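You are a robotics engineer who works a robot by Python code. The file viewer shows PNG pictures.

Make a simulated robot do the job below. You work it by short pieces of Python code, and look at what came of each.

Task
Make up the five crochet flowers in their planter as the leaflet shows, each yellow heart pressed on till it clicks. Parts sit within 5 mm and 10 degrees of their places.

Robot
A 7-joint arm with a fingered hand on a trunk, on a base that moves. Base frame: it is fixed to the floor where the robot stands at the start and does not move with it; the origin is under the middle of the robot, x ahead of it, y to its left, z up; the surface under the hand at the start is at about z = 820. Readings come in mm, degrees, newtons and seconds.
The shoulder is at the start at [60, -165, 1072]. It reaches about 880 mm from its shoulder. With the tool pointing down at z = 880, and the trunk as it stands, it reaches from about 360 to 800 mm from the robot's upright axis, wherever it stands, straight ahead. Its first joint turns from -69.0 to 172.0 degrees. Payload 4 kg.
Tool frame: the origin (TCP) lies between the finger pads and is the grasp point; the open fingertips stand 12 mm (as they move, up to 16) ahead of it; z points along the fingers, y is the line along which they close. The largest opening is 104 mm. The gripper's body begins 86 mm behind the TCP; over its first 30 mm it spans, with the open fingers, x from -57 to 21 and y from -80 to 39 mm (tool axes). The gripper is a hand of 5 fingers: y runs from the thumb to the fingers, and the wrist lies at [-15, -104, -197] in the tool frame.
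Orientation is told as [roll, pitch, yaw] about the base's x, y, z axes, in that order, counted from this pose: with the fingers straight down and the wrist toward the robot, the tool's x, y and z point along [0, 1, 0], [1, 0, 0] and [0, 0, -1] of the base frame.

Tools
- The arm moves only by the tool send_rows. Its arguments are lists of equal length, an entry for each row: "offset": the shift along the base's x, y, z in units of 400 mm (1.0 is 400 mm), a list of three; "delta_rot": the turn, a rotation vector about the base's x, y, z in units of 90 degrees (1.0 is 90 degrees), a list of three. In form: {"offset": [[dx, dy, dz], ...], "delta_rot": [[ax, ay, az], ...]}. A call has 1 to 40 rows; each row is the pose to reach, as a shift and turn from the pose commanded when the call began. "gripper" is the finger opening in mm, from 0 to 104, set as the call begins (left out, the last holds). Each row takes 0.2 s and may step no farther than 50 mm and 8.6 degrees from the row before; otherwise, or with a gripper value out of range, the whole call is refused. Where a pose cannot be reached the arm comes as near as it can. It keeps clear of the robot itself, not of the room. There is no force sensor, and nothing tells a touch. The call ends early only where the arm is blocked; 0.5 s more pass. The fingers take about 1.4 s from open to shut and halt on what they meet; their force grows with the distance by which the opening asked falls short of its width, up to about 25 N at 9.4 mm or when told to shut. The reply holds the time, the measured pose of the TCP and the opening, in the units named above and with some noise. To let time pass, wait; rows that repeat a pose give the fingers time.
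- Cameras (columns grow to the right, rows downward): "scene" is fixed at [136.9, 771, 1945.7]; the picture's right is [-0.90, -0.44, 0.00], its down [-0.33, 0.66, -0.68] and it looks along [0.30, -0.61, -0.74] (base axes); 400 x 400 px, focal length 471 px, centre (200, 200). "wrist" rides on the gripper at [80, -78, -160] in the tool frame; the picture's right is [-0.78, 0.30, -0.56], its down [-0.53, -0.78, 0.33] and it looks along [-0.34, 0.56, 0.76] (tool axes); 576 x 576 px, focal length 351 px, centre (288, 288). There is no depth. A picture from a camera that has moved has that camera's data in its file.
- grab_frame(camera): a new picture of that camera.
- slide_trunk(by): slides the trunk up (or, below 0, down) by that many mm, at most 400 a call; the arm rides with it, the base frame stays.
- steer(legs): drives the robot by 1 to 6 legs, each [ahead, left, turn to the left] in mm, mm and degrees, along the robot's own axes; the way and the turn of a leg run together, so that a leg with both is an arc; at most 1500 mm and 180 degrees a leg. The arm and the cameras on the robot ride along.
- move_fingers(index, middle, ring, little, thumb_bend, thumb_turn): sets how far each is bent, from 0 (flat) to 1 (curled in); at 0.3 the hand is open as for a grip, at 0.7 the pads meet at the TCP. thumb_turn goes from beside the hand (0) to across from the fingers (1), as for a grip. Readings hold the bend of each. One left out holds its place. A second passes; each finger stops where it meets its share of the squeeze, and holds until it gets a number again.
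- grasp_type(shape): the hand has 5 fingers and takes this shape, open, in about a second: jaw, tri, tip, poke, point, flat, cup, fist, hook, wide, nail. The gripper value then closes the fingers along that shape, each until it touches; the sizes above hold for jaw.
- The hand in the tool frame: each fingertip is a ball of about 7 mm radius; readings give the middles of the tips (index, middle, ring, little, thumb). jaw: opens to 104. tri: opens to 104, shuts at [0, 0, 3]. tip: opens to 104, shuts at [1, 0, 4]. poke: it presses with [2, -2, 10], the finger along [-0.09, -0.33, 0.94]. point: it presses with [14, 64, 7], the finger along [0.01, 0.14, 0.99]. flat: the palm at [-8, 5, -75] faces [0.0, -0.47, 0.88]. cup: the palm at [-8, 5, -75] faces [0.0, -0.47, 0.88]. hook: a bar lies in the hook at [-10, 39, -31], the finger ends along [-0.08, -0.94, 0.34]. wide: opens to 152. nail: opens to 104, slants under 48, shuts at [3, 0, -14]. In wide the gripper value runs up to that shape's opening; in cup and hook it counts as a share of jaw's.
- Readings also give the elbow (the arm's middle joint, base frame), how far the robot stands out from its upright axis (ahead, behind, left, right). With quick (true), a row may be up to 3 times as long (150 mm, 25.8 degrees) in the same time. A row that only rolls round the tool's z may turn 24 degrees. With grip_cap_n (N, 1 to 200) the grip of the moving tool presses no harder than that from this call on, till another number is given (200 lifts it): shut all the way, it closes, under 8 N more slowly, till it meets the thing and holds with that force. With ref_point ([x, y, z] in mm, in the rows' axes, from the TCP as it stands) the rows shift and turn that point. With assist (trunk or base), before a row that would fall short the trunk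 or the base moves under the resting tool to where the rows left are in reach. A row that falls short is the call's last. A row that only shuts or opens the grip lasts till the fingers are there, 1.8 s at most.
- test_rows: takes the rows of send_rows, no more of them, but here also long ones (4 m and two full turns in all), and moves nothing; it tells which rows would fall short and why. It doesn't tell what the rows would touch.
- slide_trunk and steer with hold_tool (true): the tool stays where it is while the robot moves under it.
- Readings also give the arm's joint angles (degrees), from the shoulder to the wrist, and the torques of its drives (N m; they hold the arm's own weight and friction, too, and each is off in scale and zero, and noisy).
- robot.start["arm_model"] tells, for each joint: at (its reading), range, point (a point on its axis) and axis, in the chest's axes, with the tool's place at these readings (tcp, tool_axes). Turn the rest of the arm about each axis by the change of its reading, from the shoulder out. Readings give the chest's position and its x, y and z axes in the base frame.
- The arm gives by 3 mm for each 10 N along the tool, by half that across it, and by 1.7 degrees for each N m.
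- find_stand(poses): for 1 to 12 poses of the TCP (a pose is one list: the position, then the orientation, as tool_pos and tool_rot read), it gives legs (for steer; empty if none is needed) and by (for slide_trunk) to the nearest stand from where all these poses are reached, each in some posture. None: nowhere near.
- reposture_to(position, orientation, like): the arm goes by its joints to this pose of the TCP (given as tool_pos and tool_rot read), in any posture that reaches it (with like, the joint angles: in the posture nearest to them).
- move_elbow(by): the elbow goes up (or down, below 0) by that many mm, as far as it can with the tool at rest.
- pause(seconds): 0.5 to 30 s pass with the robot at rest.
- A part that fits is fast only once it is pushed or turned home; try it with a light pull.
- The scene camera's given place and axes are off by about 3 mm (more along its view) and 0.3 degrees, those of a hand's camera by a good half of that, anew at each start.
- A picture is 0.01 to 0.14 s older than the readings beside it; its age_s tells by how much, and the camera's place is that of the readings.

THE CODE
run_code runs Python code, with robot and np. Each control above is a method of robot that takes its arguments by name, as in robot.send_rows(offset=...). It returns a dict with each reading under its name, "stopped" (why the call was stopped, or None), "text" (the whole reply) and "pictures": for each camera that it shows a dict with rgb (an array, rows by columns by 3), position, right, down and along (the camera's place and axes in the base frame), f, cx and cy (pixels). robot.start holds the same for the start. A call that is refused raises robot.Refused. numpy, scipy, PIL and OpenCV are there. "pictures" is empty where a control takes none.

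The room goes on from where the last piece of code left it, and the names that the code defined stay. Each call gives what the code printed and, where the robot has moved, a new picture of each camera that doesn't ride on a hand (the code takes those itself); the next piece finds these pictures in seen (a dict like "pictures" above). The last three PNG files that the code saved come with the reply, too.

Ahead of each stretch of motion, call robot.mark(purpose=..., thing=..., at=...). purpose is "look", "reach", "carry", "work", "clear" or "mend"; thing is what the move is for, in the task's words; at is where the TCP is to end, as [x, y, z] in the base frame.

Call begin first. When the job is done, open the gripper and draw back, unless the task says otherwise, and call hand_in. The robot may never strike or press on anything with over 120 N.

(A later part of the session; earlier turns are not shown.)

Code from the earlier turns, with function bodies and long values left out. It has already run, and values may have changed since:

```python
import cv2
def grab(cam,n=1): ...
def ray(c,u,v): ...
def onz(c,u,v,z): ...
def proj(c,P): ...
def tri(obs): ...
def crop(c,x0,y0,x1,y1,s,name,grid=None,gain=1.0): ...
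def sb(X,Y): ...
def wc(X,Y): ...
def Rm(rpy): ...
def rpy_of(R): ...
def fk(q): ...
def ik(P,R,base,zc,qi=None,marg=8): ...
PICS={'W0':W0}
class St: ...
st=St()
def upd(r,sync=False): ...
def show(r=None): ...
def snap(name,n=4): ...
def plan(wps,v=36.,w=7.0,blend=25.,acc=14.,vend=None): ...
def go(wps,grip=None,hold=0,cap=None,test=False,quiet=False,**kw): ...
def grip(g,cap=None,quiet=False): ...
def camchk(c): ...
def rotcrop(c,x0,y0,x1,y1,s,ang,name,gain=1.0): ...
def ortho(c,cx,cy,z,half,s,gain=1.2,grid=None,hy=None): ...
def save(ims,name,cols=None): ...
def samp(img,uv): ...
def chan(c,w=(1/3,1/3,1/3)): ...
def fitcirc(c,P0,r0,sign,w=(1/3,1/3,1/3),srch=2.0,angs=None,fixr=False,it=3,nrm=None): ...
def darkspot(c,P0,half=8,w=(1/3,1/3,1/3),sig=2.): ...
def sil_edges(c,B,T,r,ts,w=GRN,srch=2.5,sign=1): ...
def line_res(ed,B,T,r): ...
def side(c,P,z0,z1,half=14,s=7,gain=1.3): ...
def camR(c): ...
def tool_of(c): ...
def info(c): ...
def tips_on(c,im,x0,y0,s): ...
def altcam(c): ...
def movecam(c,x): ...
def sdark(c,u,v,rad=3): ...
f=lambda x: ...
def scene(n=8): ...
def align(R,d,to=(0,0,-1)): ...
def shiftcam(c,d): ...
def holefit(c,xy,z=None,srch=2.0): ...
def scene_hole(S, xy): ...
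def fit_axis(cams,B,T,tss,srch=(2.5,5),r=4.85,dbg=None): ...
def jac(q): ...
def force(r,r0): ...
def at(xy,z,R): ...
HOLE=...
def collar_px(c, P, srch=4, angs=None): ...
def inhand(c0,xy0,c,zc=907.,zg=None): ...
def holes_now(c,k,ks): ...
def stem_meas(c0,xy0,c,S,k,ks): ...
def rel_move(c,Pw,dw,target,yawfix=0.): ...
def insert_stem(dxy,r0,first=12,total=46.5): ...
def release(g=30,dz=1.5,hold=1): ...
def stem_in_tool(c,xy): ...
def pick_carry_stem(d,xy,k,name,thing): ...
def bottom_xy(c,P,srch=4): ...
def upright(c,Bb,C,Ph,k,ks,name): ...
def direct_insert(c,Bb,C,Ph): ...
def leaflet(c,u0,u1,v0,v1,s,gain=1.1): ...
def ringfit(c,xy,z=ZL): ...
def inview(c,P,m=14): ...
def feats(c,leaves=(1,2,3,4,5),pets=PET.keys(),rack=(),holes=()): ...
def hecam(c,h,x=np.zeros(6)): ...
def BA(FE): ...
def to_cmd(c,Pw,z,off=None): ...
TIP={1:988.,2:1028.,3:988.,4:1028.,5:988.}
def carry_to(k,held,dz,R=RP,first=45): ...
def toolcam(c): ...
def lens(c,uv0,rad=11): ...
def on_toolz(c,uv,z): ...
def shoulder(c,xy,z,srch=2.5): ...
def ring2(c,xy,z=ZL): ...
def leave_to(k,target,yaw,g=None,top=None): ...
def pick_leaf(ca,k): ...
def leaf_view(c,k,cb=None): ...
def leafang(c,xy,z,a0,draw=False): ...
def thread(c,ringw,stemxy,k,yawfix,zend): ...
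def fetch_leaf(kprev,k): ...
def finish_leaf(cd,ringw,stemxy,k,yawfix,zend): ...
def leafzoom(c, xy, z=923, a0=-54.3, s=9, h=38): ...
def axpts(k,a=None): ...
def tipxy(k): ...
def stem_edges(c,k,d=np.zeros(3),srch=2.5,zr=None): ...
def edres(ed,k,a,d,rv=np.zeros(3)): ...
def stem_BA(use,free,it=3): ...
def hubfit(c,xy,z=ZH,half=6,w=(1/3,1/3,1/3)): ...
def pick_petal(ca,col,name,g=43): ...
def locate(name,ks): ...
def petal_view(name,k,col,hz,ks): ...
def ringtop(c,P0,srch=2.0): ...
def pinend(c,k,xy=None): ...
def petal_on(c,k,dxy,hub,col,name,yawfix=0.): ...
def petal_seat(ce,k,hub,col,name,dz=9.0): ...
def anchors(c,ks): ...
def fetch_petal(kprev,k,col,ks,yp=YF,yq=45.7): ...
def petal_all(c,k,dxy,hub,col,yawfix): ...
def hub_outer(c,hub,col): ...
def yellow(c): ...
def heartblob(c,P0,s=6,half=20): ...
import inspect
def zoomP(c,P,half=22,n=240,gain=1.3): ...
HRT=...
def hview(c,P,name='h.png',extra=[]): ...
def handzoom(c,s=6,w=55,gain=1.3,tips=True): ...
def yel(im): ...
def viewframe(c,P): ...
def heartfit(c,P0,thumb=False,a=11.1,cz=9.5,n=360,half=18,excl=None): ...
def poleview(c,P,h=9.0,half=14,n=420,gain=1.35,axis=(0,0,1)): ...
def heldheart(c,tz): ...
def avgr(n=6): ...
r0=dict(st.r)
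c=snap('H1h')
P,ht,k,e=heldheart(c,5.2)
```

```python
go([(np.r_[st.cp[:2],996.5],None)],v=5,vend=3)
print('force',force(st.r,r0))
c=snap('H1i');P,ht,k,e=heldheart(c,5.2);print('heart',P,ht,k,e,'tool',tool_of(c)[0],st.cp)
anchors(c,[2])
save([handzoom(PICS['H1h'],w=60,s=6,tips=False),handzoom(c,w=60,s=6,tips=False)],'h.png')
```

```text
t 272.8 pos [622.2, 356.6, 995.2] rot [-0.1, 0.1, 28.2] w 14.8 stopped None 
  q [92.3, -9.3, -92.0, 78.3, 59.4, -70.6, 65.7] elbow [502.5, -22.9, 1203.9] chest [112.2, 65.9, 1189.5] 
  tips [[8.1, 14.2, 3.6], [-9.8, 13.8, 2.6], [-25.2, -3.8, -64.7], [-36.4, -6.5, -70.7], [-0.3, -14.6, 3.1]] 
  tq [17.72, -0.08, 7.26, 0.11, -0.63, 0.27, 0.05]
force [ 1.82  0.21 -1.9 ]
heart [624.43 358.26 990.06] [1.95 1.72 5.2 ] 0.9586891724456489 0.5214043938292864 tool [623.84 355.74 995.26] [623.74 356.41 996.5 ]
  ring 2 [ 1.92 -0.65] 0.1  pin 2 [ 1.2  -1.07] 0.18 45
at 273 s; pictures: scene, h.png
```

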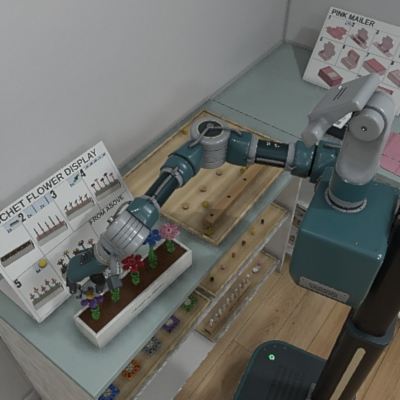

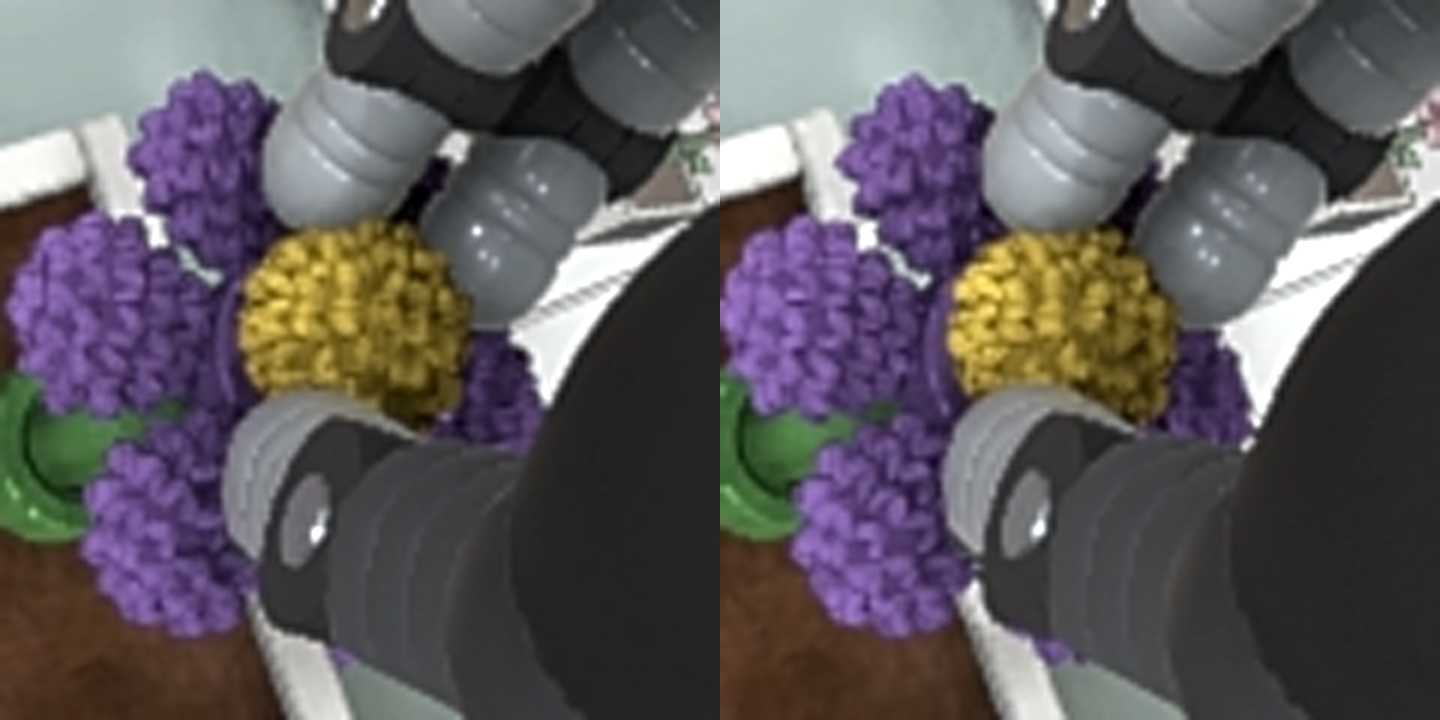

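```python
def patchshift(a,b,P,half=8,s=5,srch=5):
    """shift (toward up in the view, toward the right; mm) of the patch about P from picture a to b, each with its own pose"""
    A=zoomP(a,P,half=half,n=int(2*half*s),gain=1)[0]
    d,rt,up,D=viewframe(a,P);n=int(2*(half+srch)*s);i,j=np.mgrid[0:n,0:n]
    X=np.array(P)+rt*(((j+.5)/s-half-srch)[...,None])+up*((half+srch-(i+.5)/s)[...,None])
    uv=(proj(b,X)-.5).astype(np.float32);B=cv2.remap(b['rgb'],uv[...,0],uv[...,1],cv2.INTER_CUBIC)
    M=cv2.matchTemplate(B,A,cv2.TM_CCOEFF_NORMED);_,mx,_,l=cv2.minMaxLoc(M)
    return np.array([-(l[1]/s-srch),l[0]/s-srch]),mx
def rel_check(a,b,k,zc):
    c=PICS[a];v=np.r_[HOLE[k],0]-c['position'];v[2]=0;v/=np.linalg.norm(v)
    pts={'heart':(np.r_[HOLE[k],zc+5]-v*3,6),'petal':(np.r_[HOLE[k],zc-10]-v*20,8),'ring':(np.r_[HOLE[k],927]-v*5,7),'leaf':(np.r_[HOLE[k],930]+30*np.array([np.cos(np.radians(125.7)),np.sin(np.radians(125.7)),0]),9),
         'hole':(np.r_[HOLE[k],888]-v*3,7)}
    for j in (k-1,k+1):
        if j in HOLE:
            pts['hole%d'%j]=(np.r_[HOLE[j],888]-v*3,8);pts['pet%d'%j]=(np.r_[HOLE[j],TIP[j]-9]-v*18,9)
    for n,(P,h) in pts.items():
        if inview(PICS[a],P,15):
            sh,m=patchshift(PICS[a],PICS[b],P,half=h);print('  %-6s up %.1f right %.1f (%.2f)'%(n,sh[0],sh[1],m))
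for a,b in [('H1f','H1i'),('H1h','H1i'),('H1f','H1h')]:
    print(a,b);rel_check(a,b,1,988.5)
save([PICS['H1f']['rgb'],PICS['H1i']['rgb']],'h.png')
```

```text
H1f H1i
  heart  up 0.6 right 0.2 (0.89)
  petal  up 0.8 right -0.2 (0.94)
  ring   up 0.6 right -0.2 (0.94)
  leaf   up 0.6 right -0.6 (0.95)
  hole   up 0.6 right 0.0 (0.94)
  hole2  up -0.0 right -0.8 (0.93)
  pet2   up 0.2 right -0.8 (0.92)
H1h H1i
  heart  up 0.6 right 1.8 (0.79)
  petal  up 0.2 right 1.6 (0.91)
  ring   up 0.2 right 1.8 (0.90)
  leaf   up -0.2 right 1.6 (0.94)
  hole   up 0.2 right 1.8 (0.93)
  hole2  up 0.4 right 1.0 (0.94)
  pet2   up 0.6 right 1.2 (0.91)
H1f H1h
  heart  up 0.2 right -1.4 (0.82)
  petal  up 0.6 right -2.0 (0.92)
  ring   up 0.4 right -2.0 (0.90)
  leaf   up 0.6 right -1.4 (0.98)
  hole   up 0.4 right -2.0 (0.95)
  hole2  up -0.2 right -1.8 (0.94)
  pet2   up -0.4 right -2.0 (0.92)
at 273 s; pictures: h.png
```

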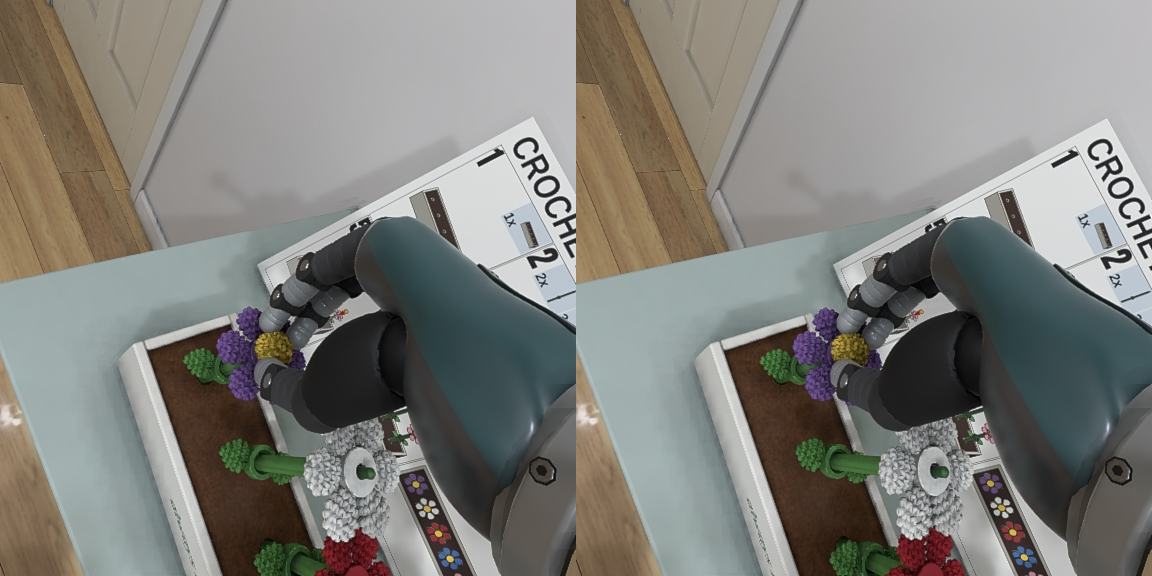

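```python
go([(st.cp+[0,0,3],None)],v=3,vend=3)
print('force',force(st.r,r0))
c=snap('H1j');P,ht,k,e=heldheart(c,5.2);print('heart',P,ht,k,e,'tool',tool_of(c)[0],st.cp)
rel_check('H1f','H1j',1,988.5)
save([handzoom(PICS['H1i'],w=60,s=6,tips=False),handzoom(c,w=60,s=6,tips=False)],'h.png')
```

```text
t 273.6 pos [622.8, 356.5, 998.9] rot [-0.1, 0.1, 28.2] w 14.4 stopped None 
  q [92.6, -9.4, -91.7, 78.0, 59.7, -70.7, 65.4] elbow [499.4, -23.4, 1205.7] chest [112.2, 65.9, 1189.6] 
  tips [[8.1, 13.3, 4.0], [-9.0, 14.7, 3.7], [-25.2, -3.8, -64.7], [-36.4, -6.5, -70.7], [-0.5, -13.5, 1.7]] 
  tq [17.7, 1.06, 7.48, 0.04, -0.55, 0.28, -0.03]
force [ 1.9   0.78 -2.21]
heart [624.88 359.95 993.09] [1.78 1.27 5.2 ] 0.9547712561748216 0.5408908236884478 tool [624.62 357.78 998.29] [623.74 356.41 999.5 ]
  heart  up 2.4 right -1.2 (0.82)
  petal  up 2.2 right -0.6 (0.80)
  ring   up 1.4 right -1.2 (0.71)
  leaf   up 0.8 right -2.4 (0.85)
  hole   up 0.8 right 0.2 (0.85)
  hole2  up -1.4 right -1.8 (0.94)
  pet2   up -0.8 right -2.0 (0.91)
at 274 s; pictures: scene, h.png
```

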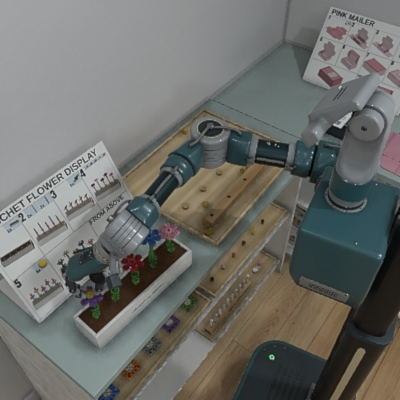

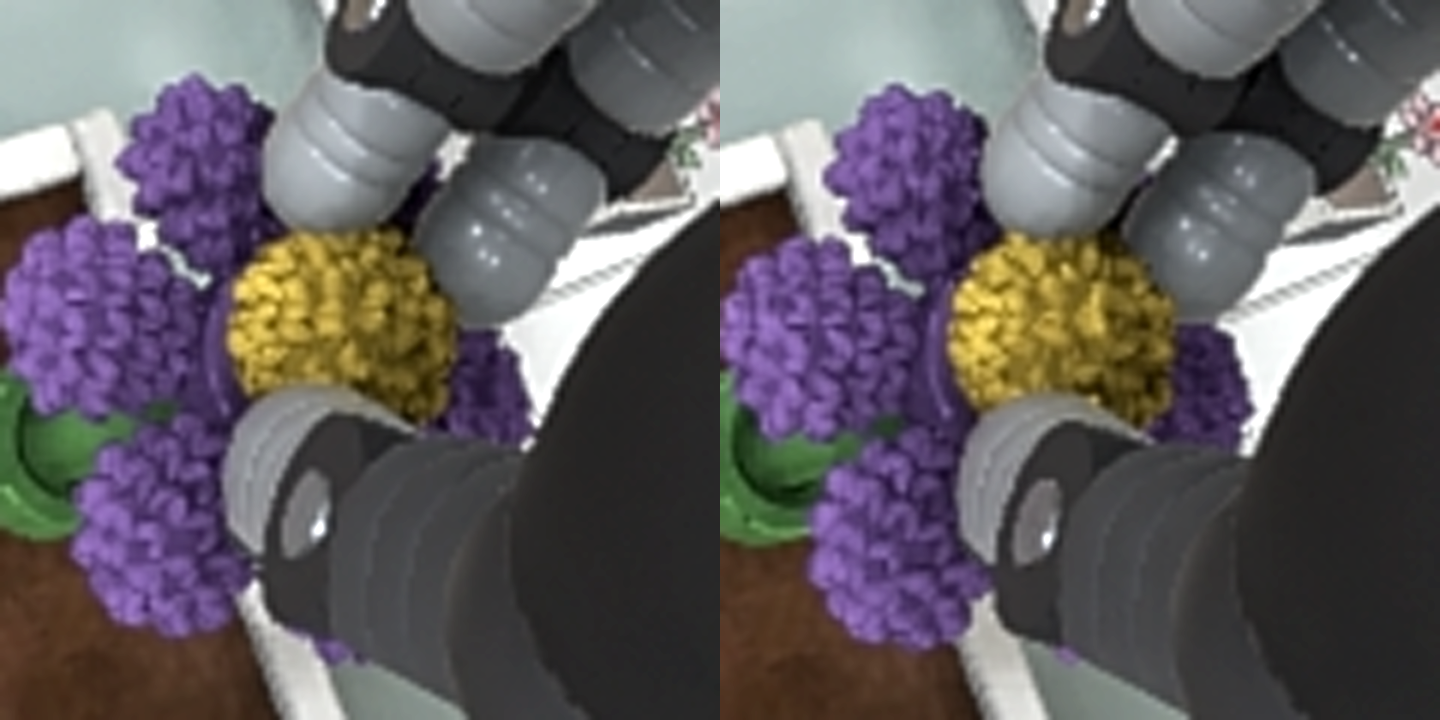

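```python
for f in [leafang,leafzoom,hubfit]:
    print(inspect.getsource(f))
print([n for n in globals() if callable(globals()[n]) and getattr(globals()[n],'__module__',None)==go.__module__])
ims=[]
for nm,dz in [('H1d',0),('H1f',0),('H1i',0.5),('H1j',4.5)]:
    c=PICS[nm]
    im=ortho(c,HOLE[1][0],HOLE[1][1],976+dz,38,6,1.4)
    for a in 75.7+60*np.arange(6):
        cv2.line(im,(228,228),(int(228-220*np.sin(np.radians(a))),int(228-220*np.cos(np.radians(a)))),(255,255,0),1)
    ims.append(im)
for nm,dz in [('H1d',0),('H1f',0),('H1i',0.5),('H1j',4.5)]:
    c=PICS[nm]
    im=ortho(c,HOLE[1][0],HOLE[1][1],929+dz,45.6,5,1.4)
    for a in [125.7,-54.3]:
        cv2.line(im,(228,228),(int(228-220*np.sin(np.radians(a))),int(228-220*np.cos(np.radians(a)))),(255,255,0),1)
    ims.append(im)
save(ims,'h.png',4)
```

```text
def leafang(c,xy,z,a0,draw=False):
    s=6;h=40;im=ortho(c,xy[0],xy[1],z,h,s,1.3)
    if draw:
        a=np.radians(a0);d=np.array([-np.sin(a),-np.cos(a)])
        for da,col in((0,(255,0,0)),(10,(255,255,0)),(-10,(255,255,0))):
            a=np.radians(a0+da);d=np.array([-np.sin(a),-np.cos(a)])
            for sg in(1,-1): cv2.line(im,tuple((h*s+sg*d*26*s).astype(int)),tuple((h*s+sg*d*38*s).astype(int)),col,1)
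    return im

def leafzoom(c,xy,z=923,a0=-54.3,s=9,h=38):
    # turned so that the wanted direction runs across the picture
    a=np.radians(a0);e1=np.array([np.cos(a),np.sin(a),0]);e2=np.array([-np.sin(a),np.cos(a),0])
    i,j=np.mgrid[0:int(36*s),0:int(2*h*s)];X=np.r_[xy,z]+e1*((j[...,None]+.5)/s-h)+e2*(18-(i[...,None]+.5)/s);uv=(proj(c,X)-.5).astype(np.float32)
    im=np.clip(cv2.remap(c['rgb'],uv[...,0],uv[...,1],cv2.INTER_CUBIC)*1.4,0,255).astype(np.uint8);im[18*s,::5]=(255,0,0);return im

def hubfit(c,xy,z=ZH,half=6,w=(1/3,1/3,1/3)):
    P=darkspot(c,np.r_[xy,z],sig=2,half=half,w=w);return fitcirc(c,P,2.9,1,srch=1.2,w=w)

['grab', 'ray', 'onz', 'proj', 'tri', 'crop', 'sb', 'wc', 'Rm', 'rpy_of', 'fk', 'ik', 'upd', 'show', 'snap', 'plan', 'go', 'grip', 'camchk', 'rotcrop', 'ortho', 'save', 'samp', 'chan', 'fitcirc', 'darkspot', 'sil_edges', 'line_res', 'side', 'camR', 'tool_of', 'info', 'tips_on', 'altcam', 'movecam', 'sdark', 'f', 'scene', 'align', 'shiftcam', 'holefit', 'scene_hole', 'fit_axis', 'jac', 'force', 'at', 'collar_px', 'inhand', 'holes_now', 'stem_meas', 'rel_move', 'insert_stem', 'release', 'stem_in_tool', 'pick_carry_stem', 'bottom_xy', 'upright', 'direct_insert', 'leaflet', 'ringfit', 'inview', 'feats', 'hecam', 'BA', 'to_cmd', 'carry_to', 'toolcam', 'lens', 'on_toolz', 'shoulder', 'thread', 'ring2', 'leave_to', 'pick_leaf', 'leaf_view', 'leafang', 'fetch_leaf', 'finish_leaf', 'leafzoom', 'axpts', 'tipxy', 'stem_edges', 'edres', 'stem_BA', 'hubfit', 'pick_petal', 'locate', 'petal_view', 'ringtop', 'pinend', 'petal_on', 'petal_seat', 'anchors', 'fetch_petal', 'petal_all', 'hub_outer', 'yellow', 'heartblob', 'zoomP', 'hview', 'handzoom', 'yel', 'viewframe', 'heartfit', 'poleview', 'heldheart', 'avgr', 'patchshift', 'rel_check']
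at 274 s; pictures: h.png
```

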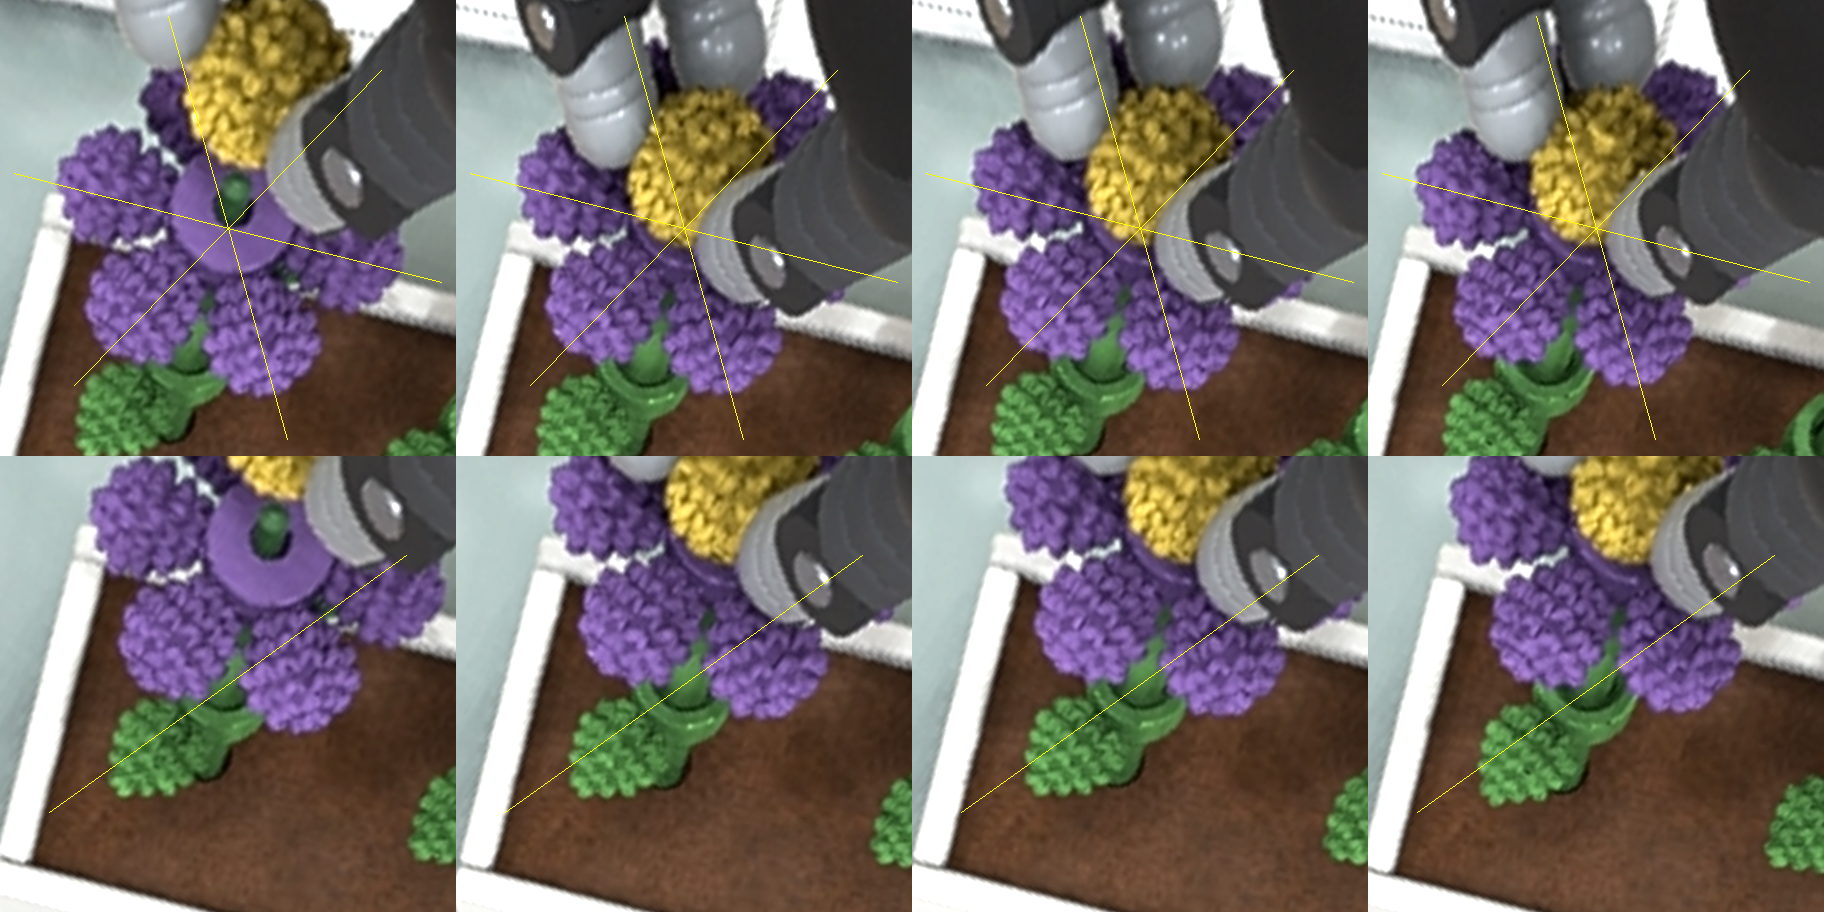

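```python
def purple(im):
    im=im.astype(float);return (im[...,2]>im[...,1]*1.25)&(im[...,0]>im[...,1]*1.05)
def green(im):
    im=im.astype(float);return (im[...,1]>im[...,0]*1.2)&(im[...,1]>im[...,2]*1.2)
def regrot(a,b,xy,za,zb,maskf,rr=(13,34),angs=np.arange(-12,12.1,.5),s=5,half=42,sector=None):
    A=ortho(a,xy[0],xy[1],za,half,s,1.).astype(np.float32);B=ortho(b,xy[0],xy[1],zb,half,s,1.).astype(np.float32);n=A.shape[0]
    i,j=np.mgrid[0:n,0:n];r=np.hypot(i-n/2,j-n/2)/s;th=np.degrees(np.arctan2(n/2-j,n/2-i))
    m=cv2.dilate(maskf(A).astype(np.uint8),np.ones((5,5),np.uint8)).astype(bool)&(r>rr[0])&(r<rr[1])
    if sector: m&=np.abs((th-sector[0]+180)%360-180)<sector[1]
    out=[];pad=25
    for an in angs:
        M=cv2.getRotationMatrix2D((n/2,n/2),an,1);Ar=cv2.warpAffine(A,M,(n,n));mr=cv2.warpAffine(m.astype(np.uint8),M,(n,n))
        Q=cv2.matchTemplate(B,Ar[pad:-pad,pad:-pad],cv2.TM_CCOEFF_NORMED,mask=np.repeat(mr[pad:-pad,pad:-pad,None],3,2).astype(np.float32))
        _,mx,_,l=cv2.minMaxLoc(np.nan_to_num(Q));out.append((round(mx,3),an,-(l[1]-pad)/s,-(l[0]-pad)/s))
    return max(out)
for a,b,dz in [('H1d','H1f',0),('H1f','H1i',0.5),('H1f','H1j',4.5),('H1d','H1j',4.5)]:
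    print(a,b,'petals',regrot(PICS[a],PICS[b],HOLE[1],977,977+dz,purple,sector=(135,85)),'leaf',regrot(PICS[a],PICS[b],HOLE[1],924,924+dz,green,rr=(8,36),sector=(145,40)))
save([leafzoom(PICS[n],HOLE[1],z=923+dz) for n,dz in [('H1d',0),('H1f',0),('H1i',.5),('H1j',4.5)]],'h.png',2)
```

```text
H1d H1f petals (0.517, np.float64(0.0), 0.2, -0.6) leaf (0.888, np.float64(-1.0), -0.2, -1.2)
H1f H1i petals (0.889, np.float64(0.0), 0.6, 0.0) leaf (0.912, np.float64(0.0), 0.4, 0.0)
H1f H1j petals (0.874, np.float64(5.0), 0.8, 1.8) leaf (0.885, np.float64(5.0), 0.0, 1.8)
H1d H1j petals (0.528, np.float64(4.5), 1.0, 1.0) leaf (0.849, np.float64(4.5), 0.0, 0.8)
at 274 s; pictures: h.png
```

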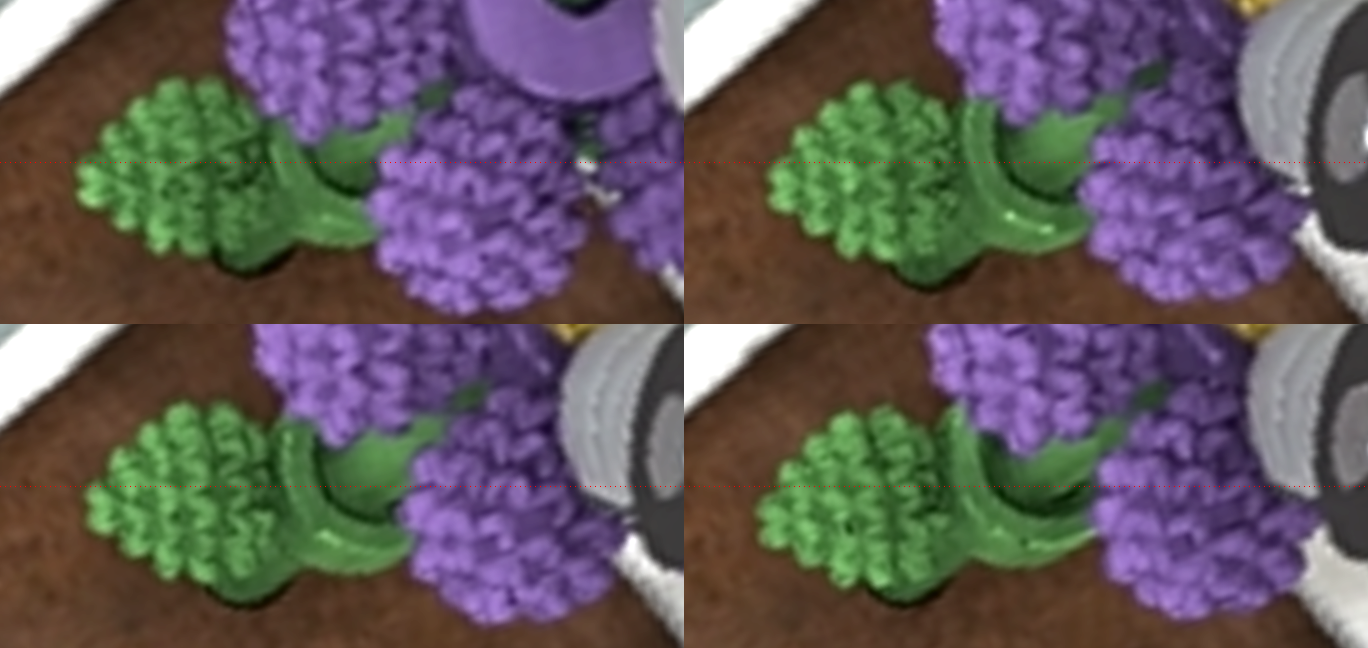

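```python
robot.mark(purpose='mend',thing='purple flower',at=[623.7,356.4,990])
held=np.array([1.6,2.0,5.2]);Pc=st.cp+st.cR@held;R=Rm([0,0,21.5]);t=Pc-R@held
go([(t,R)],v=3,vend=3,quiet=True)
c=snap('H1k');print('petals',regrot(PICS['H1f'],c,HOLE[1],977,981.5,purple,sector=(135,85)),'leaf',regrot(PICS['H1f'],c,HOLE[1],924,928.5,green,rr=(8,36),sector=(145,40)))
print('force',force(st.r,r0),st.r['width'])
save([handzoom(PICS['H1j'],w=60,s=6,tips=False),handzoom(c,w=60,s=6,tips=False)],'h.png')
```

```text
petals (0.855, np.float64(-3.5), -0.8, 1.6) leaf (0.881, np.float64(-2.5), -1.2, 2.0)
force [ 0.79  0.26 -0.9 ] 14.4
at 274 s; pictures: scene, h.png
```

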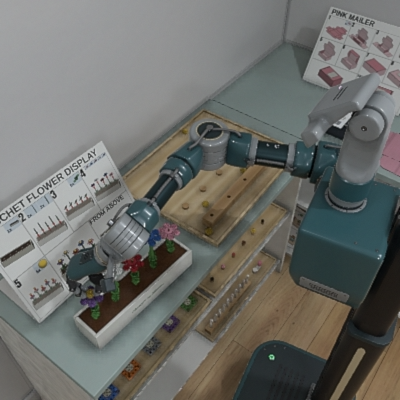

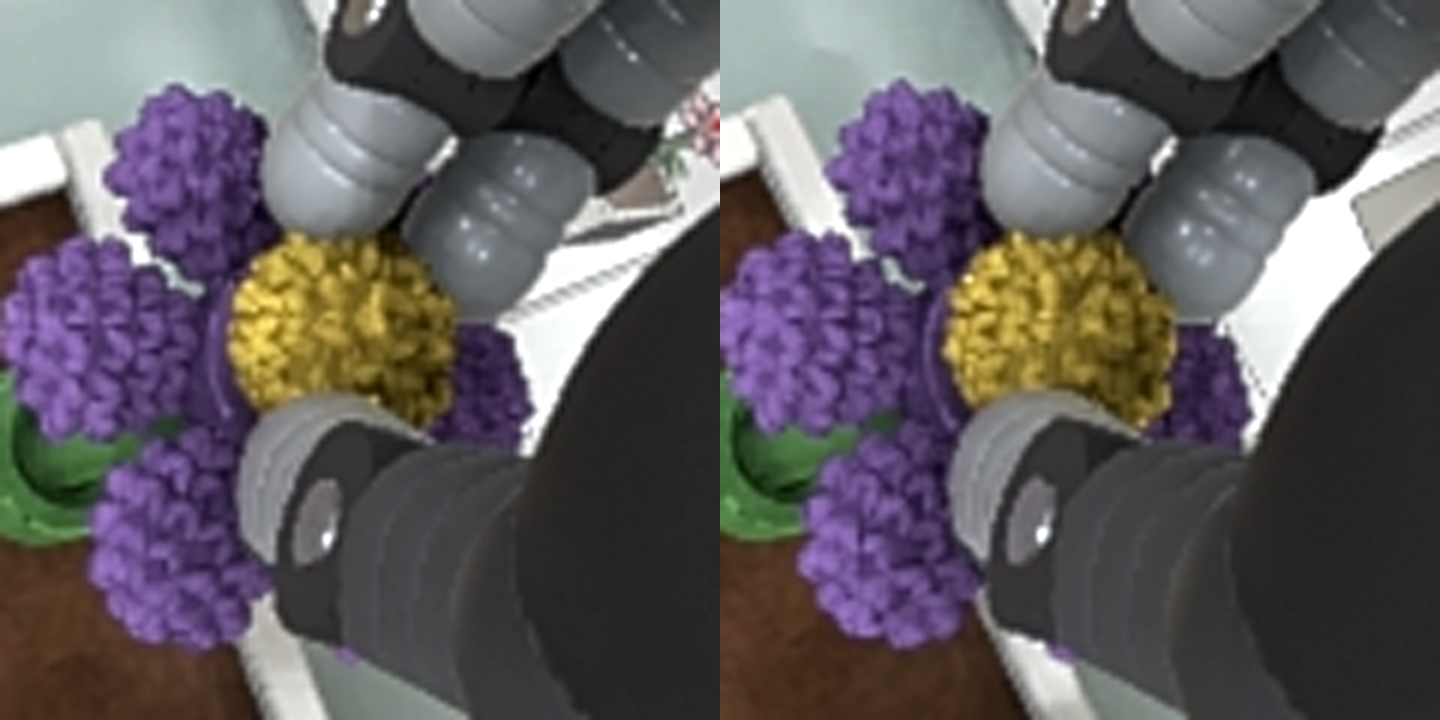

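```python
Pc=st.cp+st.cR@held;R=Rm([0,0,22.3]);t=Pc-R@held;t[2]=985.5
go([(t,R)],v=4,vend=2.5,quiet=True)
c=snap('H1m');print('petals',regrot(PICS['H1f'],c,HOLE[1],977,977,purple,sector=(135,85)),'leaf',regrot(PICS['H1f'],c,HOLE[1],924,924,green,rr=(8,36),sector=(145,40)))
print('force',force(st.r,r0),st.r['width'],tool_of(c)[0],st.cp)
rel_check('H1h','H1m',1,988.5)
save([handzoom(PICS['H1h'],w=60,s=6,tips=False),handzoom(c,w=60,s=6,tips=False)],'h.png')
```

```text
!!! t: 275.3
tool_pos: [622.9, 357.1, 991.8]
tool_rot: [0.3, -0.3, 22.3]
width: 15.1
shape: tri
bend: [0.65, 0.65, 1.0, 1.0, 0.64, 1.0]
fingertips: [[8.1, 13.3, 4.0], [-9.0, 14.7, 3.7], [-25.2, -3.8, -64.7], [-36.4, -6.5, -70.7], [-1.1, -13.3, 2.0]]
joint angles: [91.8, -10.9, -92.4, 77.3, 57.2, -73.6, 71.8]
joint torques: [11.06, -0.31, 2.48, -0.23, 0.31, -0.24, -0.11]
elbow: [497.6, -14.7, 1199.7]
joints allow a turn about the tool's z of: [30.0, -100.0]
trunk travel left (down, up): [-682.0, 228.0]
robot x, y, heading: [110.8, 67.7, 0.2]
stands out: [570.0, 240.0, 327.0, 240.0]
chest position: [110.1, 63.3, 1191.1]
chest axes: [[1.0, -0.0001, -0.0015], [0.0001, 1.0, 0.0007], [0.0015, -0.0007, 1.0]]
petals (0.853, np.float64(-3.5), -2.2, 1.6) leaf (0.867, np.float64(-3.0), -2.8, 1.8)
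force [ 0.25 -0.77 12.48] 15.1 [622.75 357.13 990.27] [623.52 356.52 985.5 ]
  heart  up -2.6 right 0.8 (0.88)
  petal  up -2.8 right -0.4 (0.84)
  ring   up -3.0 right 1.2 (0.84)
  leaf   up -2.6 right -0.8 (0.93)
  hole   up -3.4 right 1.6 (0.83)
  hole2  up -0.6 right 3.0 (0.93)
  pet2   up -1.6 right 1.4 (0.88)
at 275 s; pictures: scene, h.png
```

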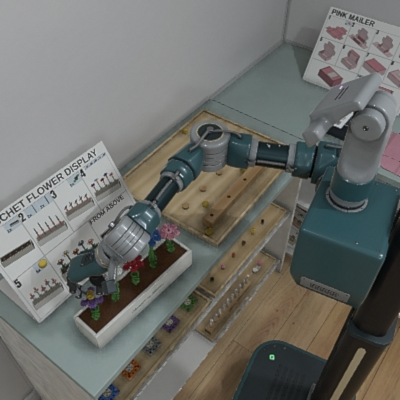

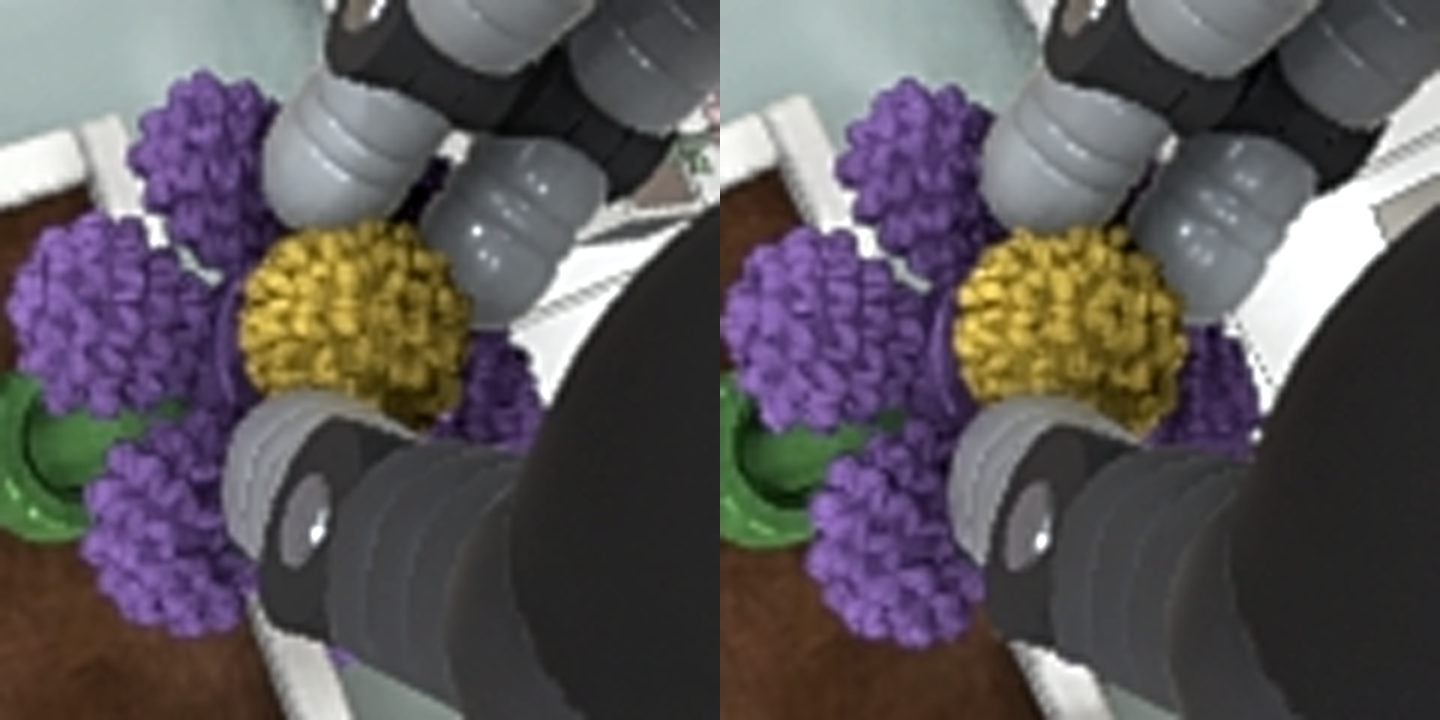

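```python
robot.mark(purpose='work',thing='yellow heart',at=[623.5,356.5,995.8])
go([(np.r_[st.cp[:2],995.8],None)],v=5,vend=3,quiet=True)
c=snap('H1n');print('force',force(st.r,r0),st.r['width'],tool_of(c)[0],st.cp)
rel_check('H1m','H1n',1,988.5)
save([handzoom(PICS['H1m'],w=60,s=6,tips=False),handzoom(c,w=60,s=6,tips=False)],'h.png')
```

```text
force [ 1.23  0.56 -1.68] 15.8 [622.02 356.24 993.08] [623.52 356.52 995.8 ]
  heart  up -0.0 right 0.4 (0.76)
  petal  up -0.0 right -0.2 (0.82)
  ring   up -0.4 right -0.2 (0.79)
  leaf   up 0.6 right 0.0 (0.92)
  hole   up -0.2 right 0.0 (0.82)
  hole2  up 1.0 right 1.6 (0.91)
  pet2   up 1.2 right 1.2 (0.92)
at 276 s; pictures: scene, h.png
```

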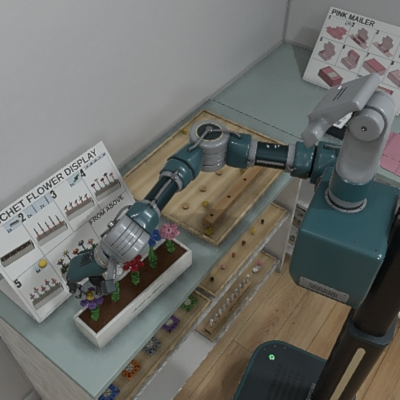

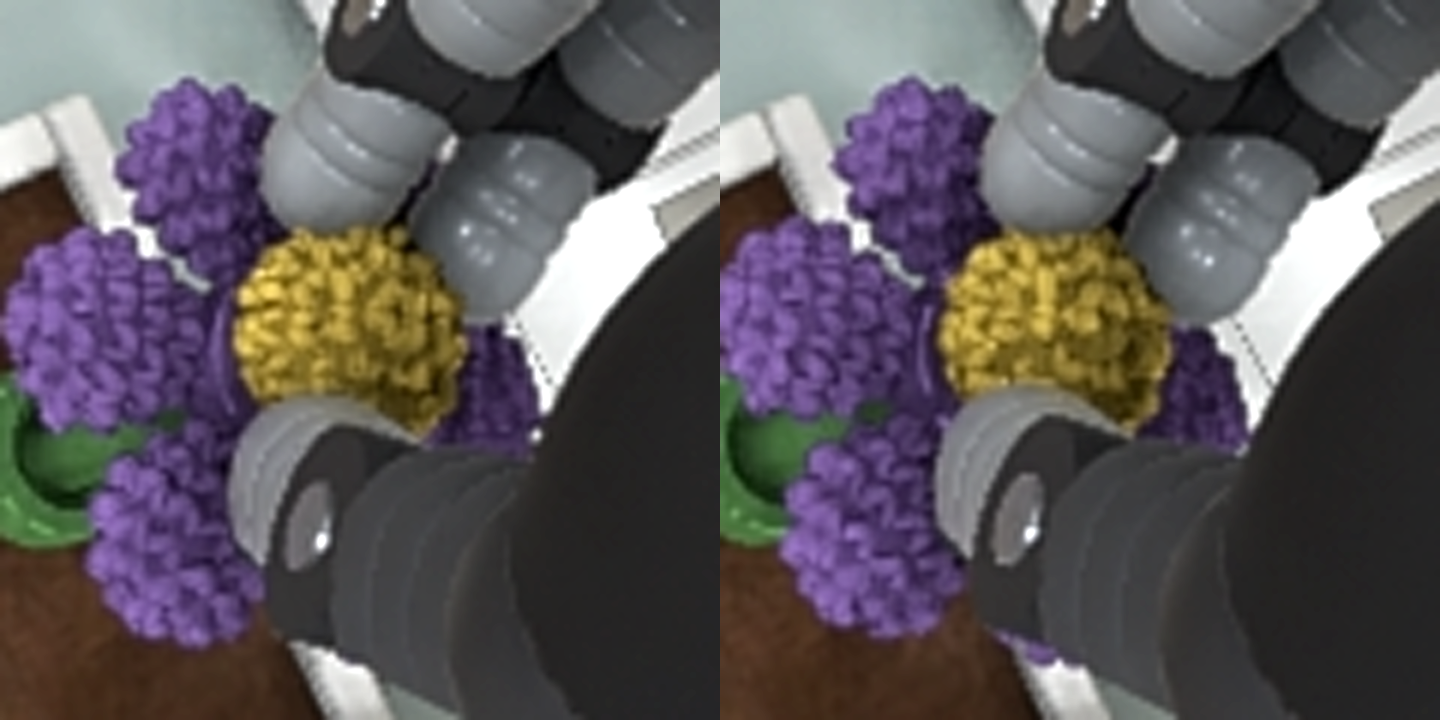

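```python
def go(wps,grip=None,hold=0,cap=None,test=False,quiet=False,pre=0,tol=6,**kw):
    off,dr,P,R=plan(wps,**kw)
    off=[[0,0,0]]*pre+off.tolist();dr=[[0,0,0]]*pre+dr.tolist()
    off+= [off[-1]]*hold;dr+=[dr[-1]]*hold
    if test: 
        r=robot.test_rows(offset=off,delta_rot=dr);print(len(off),r['text']);return r
    a=dict(offset=off,delta_rot=dr)
    if grip is not None:a['gripper']=grip
    if cap is not None:a['grip_cap_n']=cap
    r=upd(robot.send_rows(**a))
    if r['stopped'] or np.linalg.norm(st.pos-P)>tol:
        print('!!!',r['text'])
    if r['stopped']: st.cp=st.pos.copy();st.cR=st.R.copy()
    else: st.cp=P;st.cR=R
    if not quiet: show()
    return r
def letgo(k,top):
    robot.mark(purpose='clear',thing='yellow heart',at=np.r_[st.cp[:2],top].tolist())
    release(32,dz=-1,hold=1)
letgo(1,1062)
c=snap('H1o');rel_check('H1n','H1o',1,988.5);print(st.r['width'])
R=Rm([0,0,62]);tg=at(HRT[2][:2],876,R)+[1.5,0,0]
robot.mark(purpose='reach',thing='yellow heart',at=at(HRT[2][:2],842,R).tolist())
leave_to(1,tg,62,top=1062)
c=snap('H2a');P,k,e=heartfit(c,HRT[2]);print(P,k,e,tool_of(c)[0],st.cp)
hview(c,P,extra=[handzoom(PICS['H1o'],w=72,s=4,tips=False)])
```

```text
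heart  up 0.2 right 0.6 (0.73)
  petal  up 0.2 right 1.0 (0.91)
  ring   up 0.2 right 0.8 (0.94)
  leaf   up -0.0 right 0.6 (0.96)
  hole   up 0.2 right 0.6 (0.92)
  hole2  up -0.0 right -0.4 (0.88)
  pet2   up -0.0 right -0.4 (0.92)
19.7
t 282.1 pos [566.6, -144.1, 874.9] rot [0.0, -0.2, 61.9] w 31.9 stopped None 
  q [72.7, 74.1, -90.3, 112.0, 98.8, -43.1, -33.2] elbow [277.3, -423.9, 1153.8] chest [110.7, 61.4, 1188.6] 
  tips [[8.0, 23.2, 4.3], [-8.9, 22.3, 4.0], [-24.8, -7.2, -55.1], [-36.3, -8.4, -62.8], [-0.2, -22.7, 3.3]] 
  tq [11.0, 2.85, 7.09, 1.69, 0.22, 0.56, 0.05]
[ 568.11 -143.26  837.6 ] 0.9806204748002887 0.7541935710093435 [ 567.2  -144.34  875.91] [ 568.17 -146.62  876.  ]
at 282 s; pictures: scene, h.png
```

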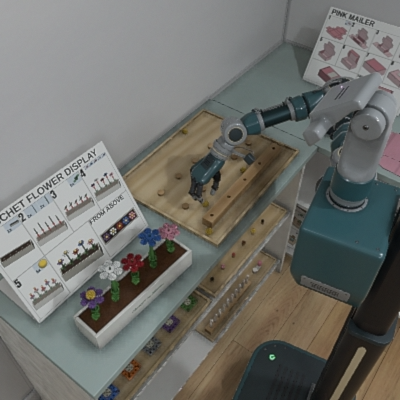

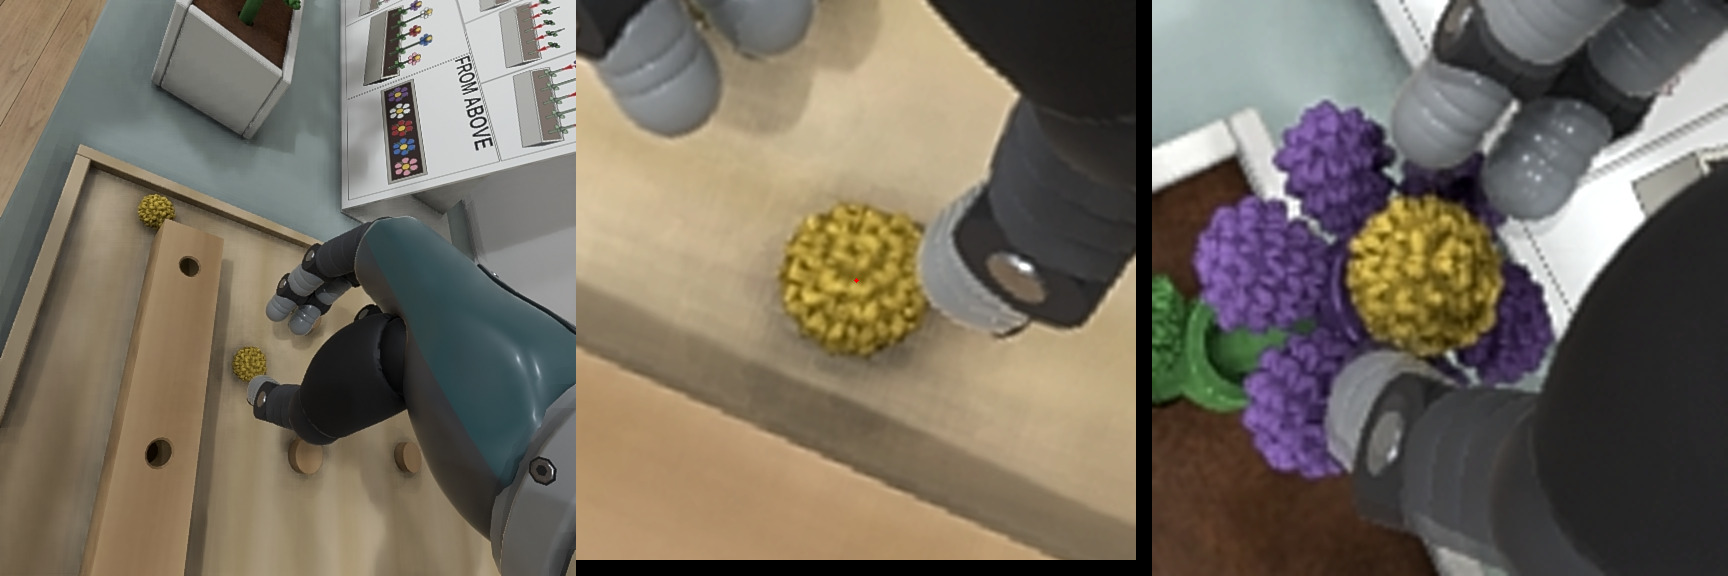

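```python
OFF=np.array([1.7,1.7,0.])
def pick_heart(h,name,zt=842.4,tolx=1.6,toly=1.8,g=None):
    c=PICS[name+'a'];P,k,e=heartfit(c,HRT[h],thumb=True);t=to_cmd(c,P,zt);print('heart',P,'cmd',t)
    go([(t+[0,0,22],None),(t,None)],v=12,vend=7,blend=6,quiet=True,grip=g)
    c=snap(name+'b');P,k,e=heartfit(c,HRT[h],thumb=True);p,R=tool_of(c);ht=R.T@(P-p);print('before closing',P,p,ht,k)
    if abs(ht[0]-OFF[0])>tolx or abs(ht[1]-OFF[1])>toly or abs(p[2]-zt)>2: 
        print('off');save(handzoom(c,w=60),'h.png');return None
    return close_heart(h,name)
def close_heart(h,name):
    grip(8,8,quiet=True)
    c=snap(name+'c');P,k,e=heartfit(c,HRT[h],thumb=True);p,R=tool_of(c);ht=R.T@(P-p);print('closed',P,p,ht,k,'w',st.r['width'])
    Pb=heartfit(PICS[name+'b'],HRT[h],thumb=True)[0]
    save([poleview(PICS[name+'b'],Pb),poleview(c,P),handzoom(c,w=42,s=5,tips=False)],'h.png')
    return ht
ht=pick_heart(2,'H2')
```

```text
heart [ 568.25 -143.48  837.6 ] cmd [ 569.93 -148.05  842.49]
before closing [ 568.96 -144.    837.6 ] [ 570.07 -149.55  842.58] [3.58 4.36 5.  ] 1.006764926225224
off
at 283 s; pictures: scene, h.png
```

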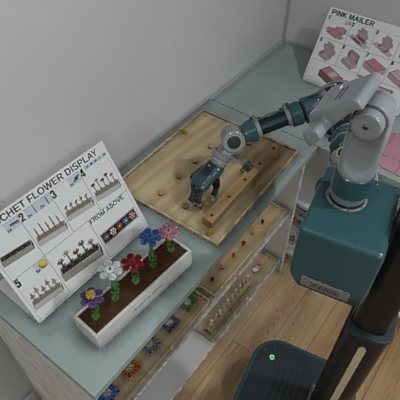

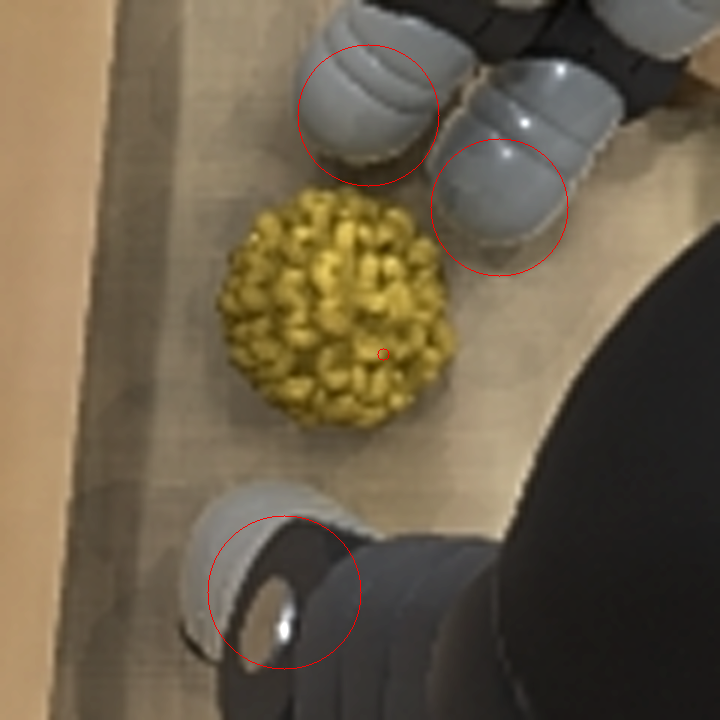

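```python
def recentre(h,name):
    c=PICS[name+'b'];P,k,e=heartfit(c,HRT[h],thumb=True);p,R=tool_of(c);ht=R.T@(P-p);d=R@np.r_[(ht-OFF)[:2],0];d[2]=0
    go([(st.cp+d,None)],v=4,vend=4,quiet=True)
    c=snap(name+'b');P,k,e=heartfit(c,HRT[h],thumb=True);p,R=tool_of(c);ht=R.T@(P-p);print('before closing',P,p,ht,k);return ht
ht=recentre(2,'H2')
if np.abs(ht-OFF)[:2].max()<1.7: ht=close_heart(2,'H2')
```

```text
before closing [ 567.17 -142.91  837.6 ] [ 568.24 -144.29  840.82] [1.59 0.69 3.23] 0.99636136563604
closed [ 568.23 -142.3   837.6 ] [ 568.28 -144.49  840.85] [1.07 1.9  3.26] 1.0011078487929863 w 19.3
at 285 s; pictures: scene, h.png
```

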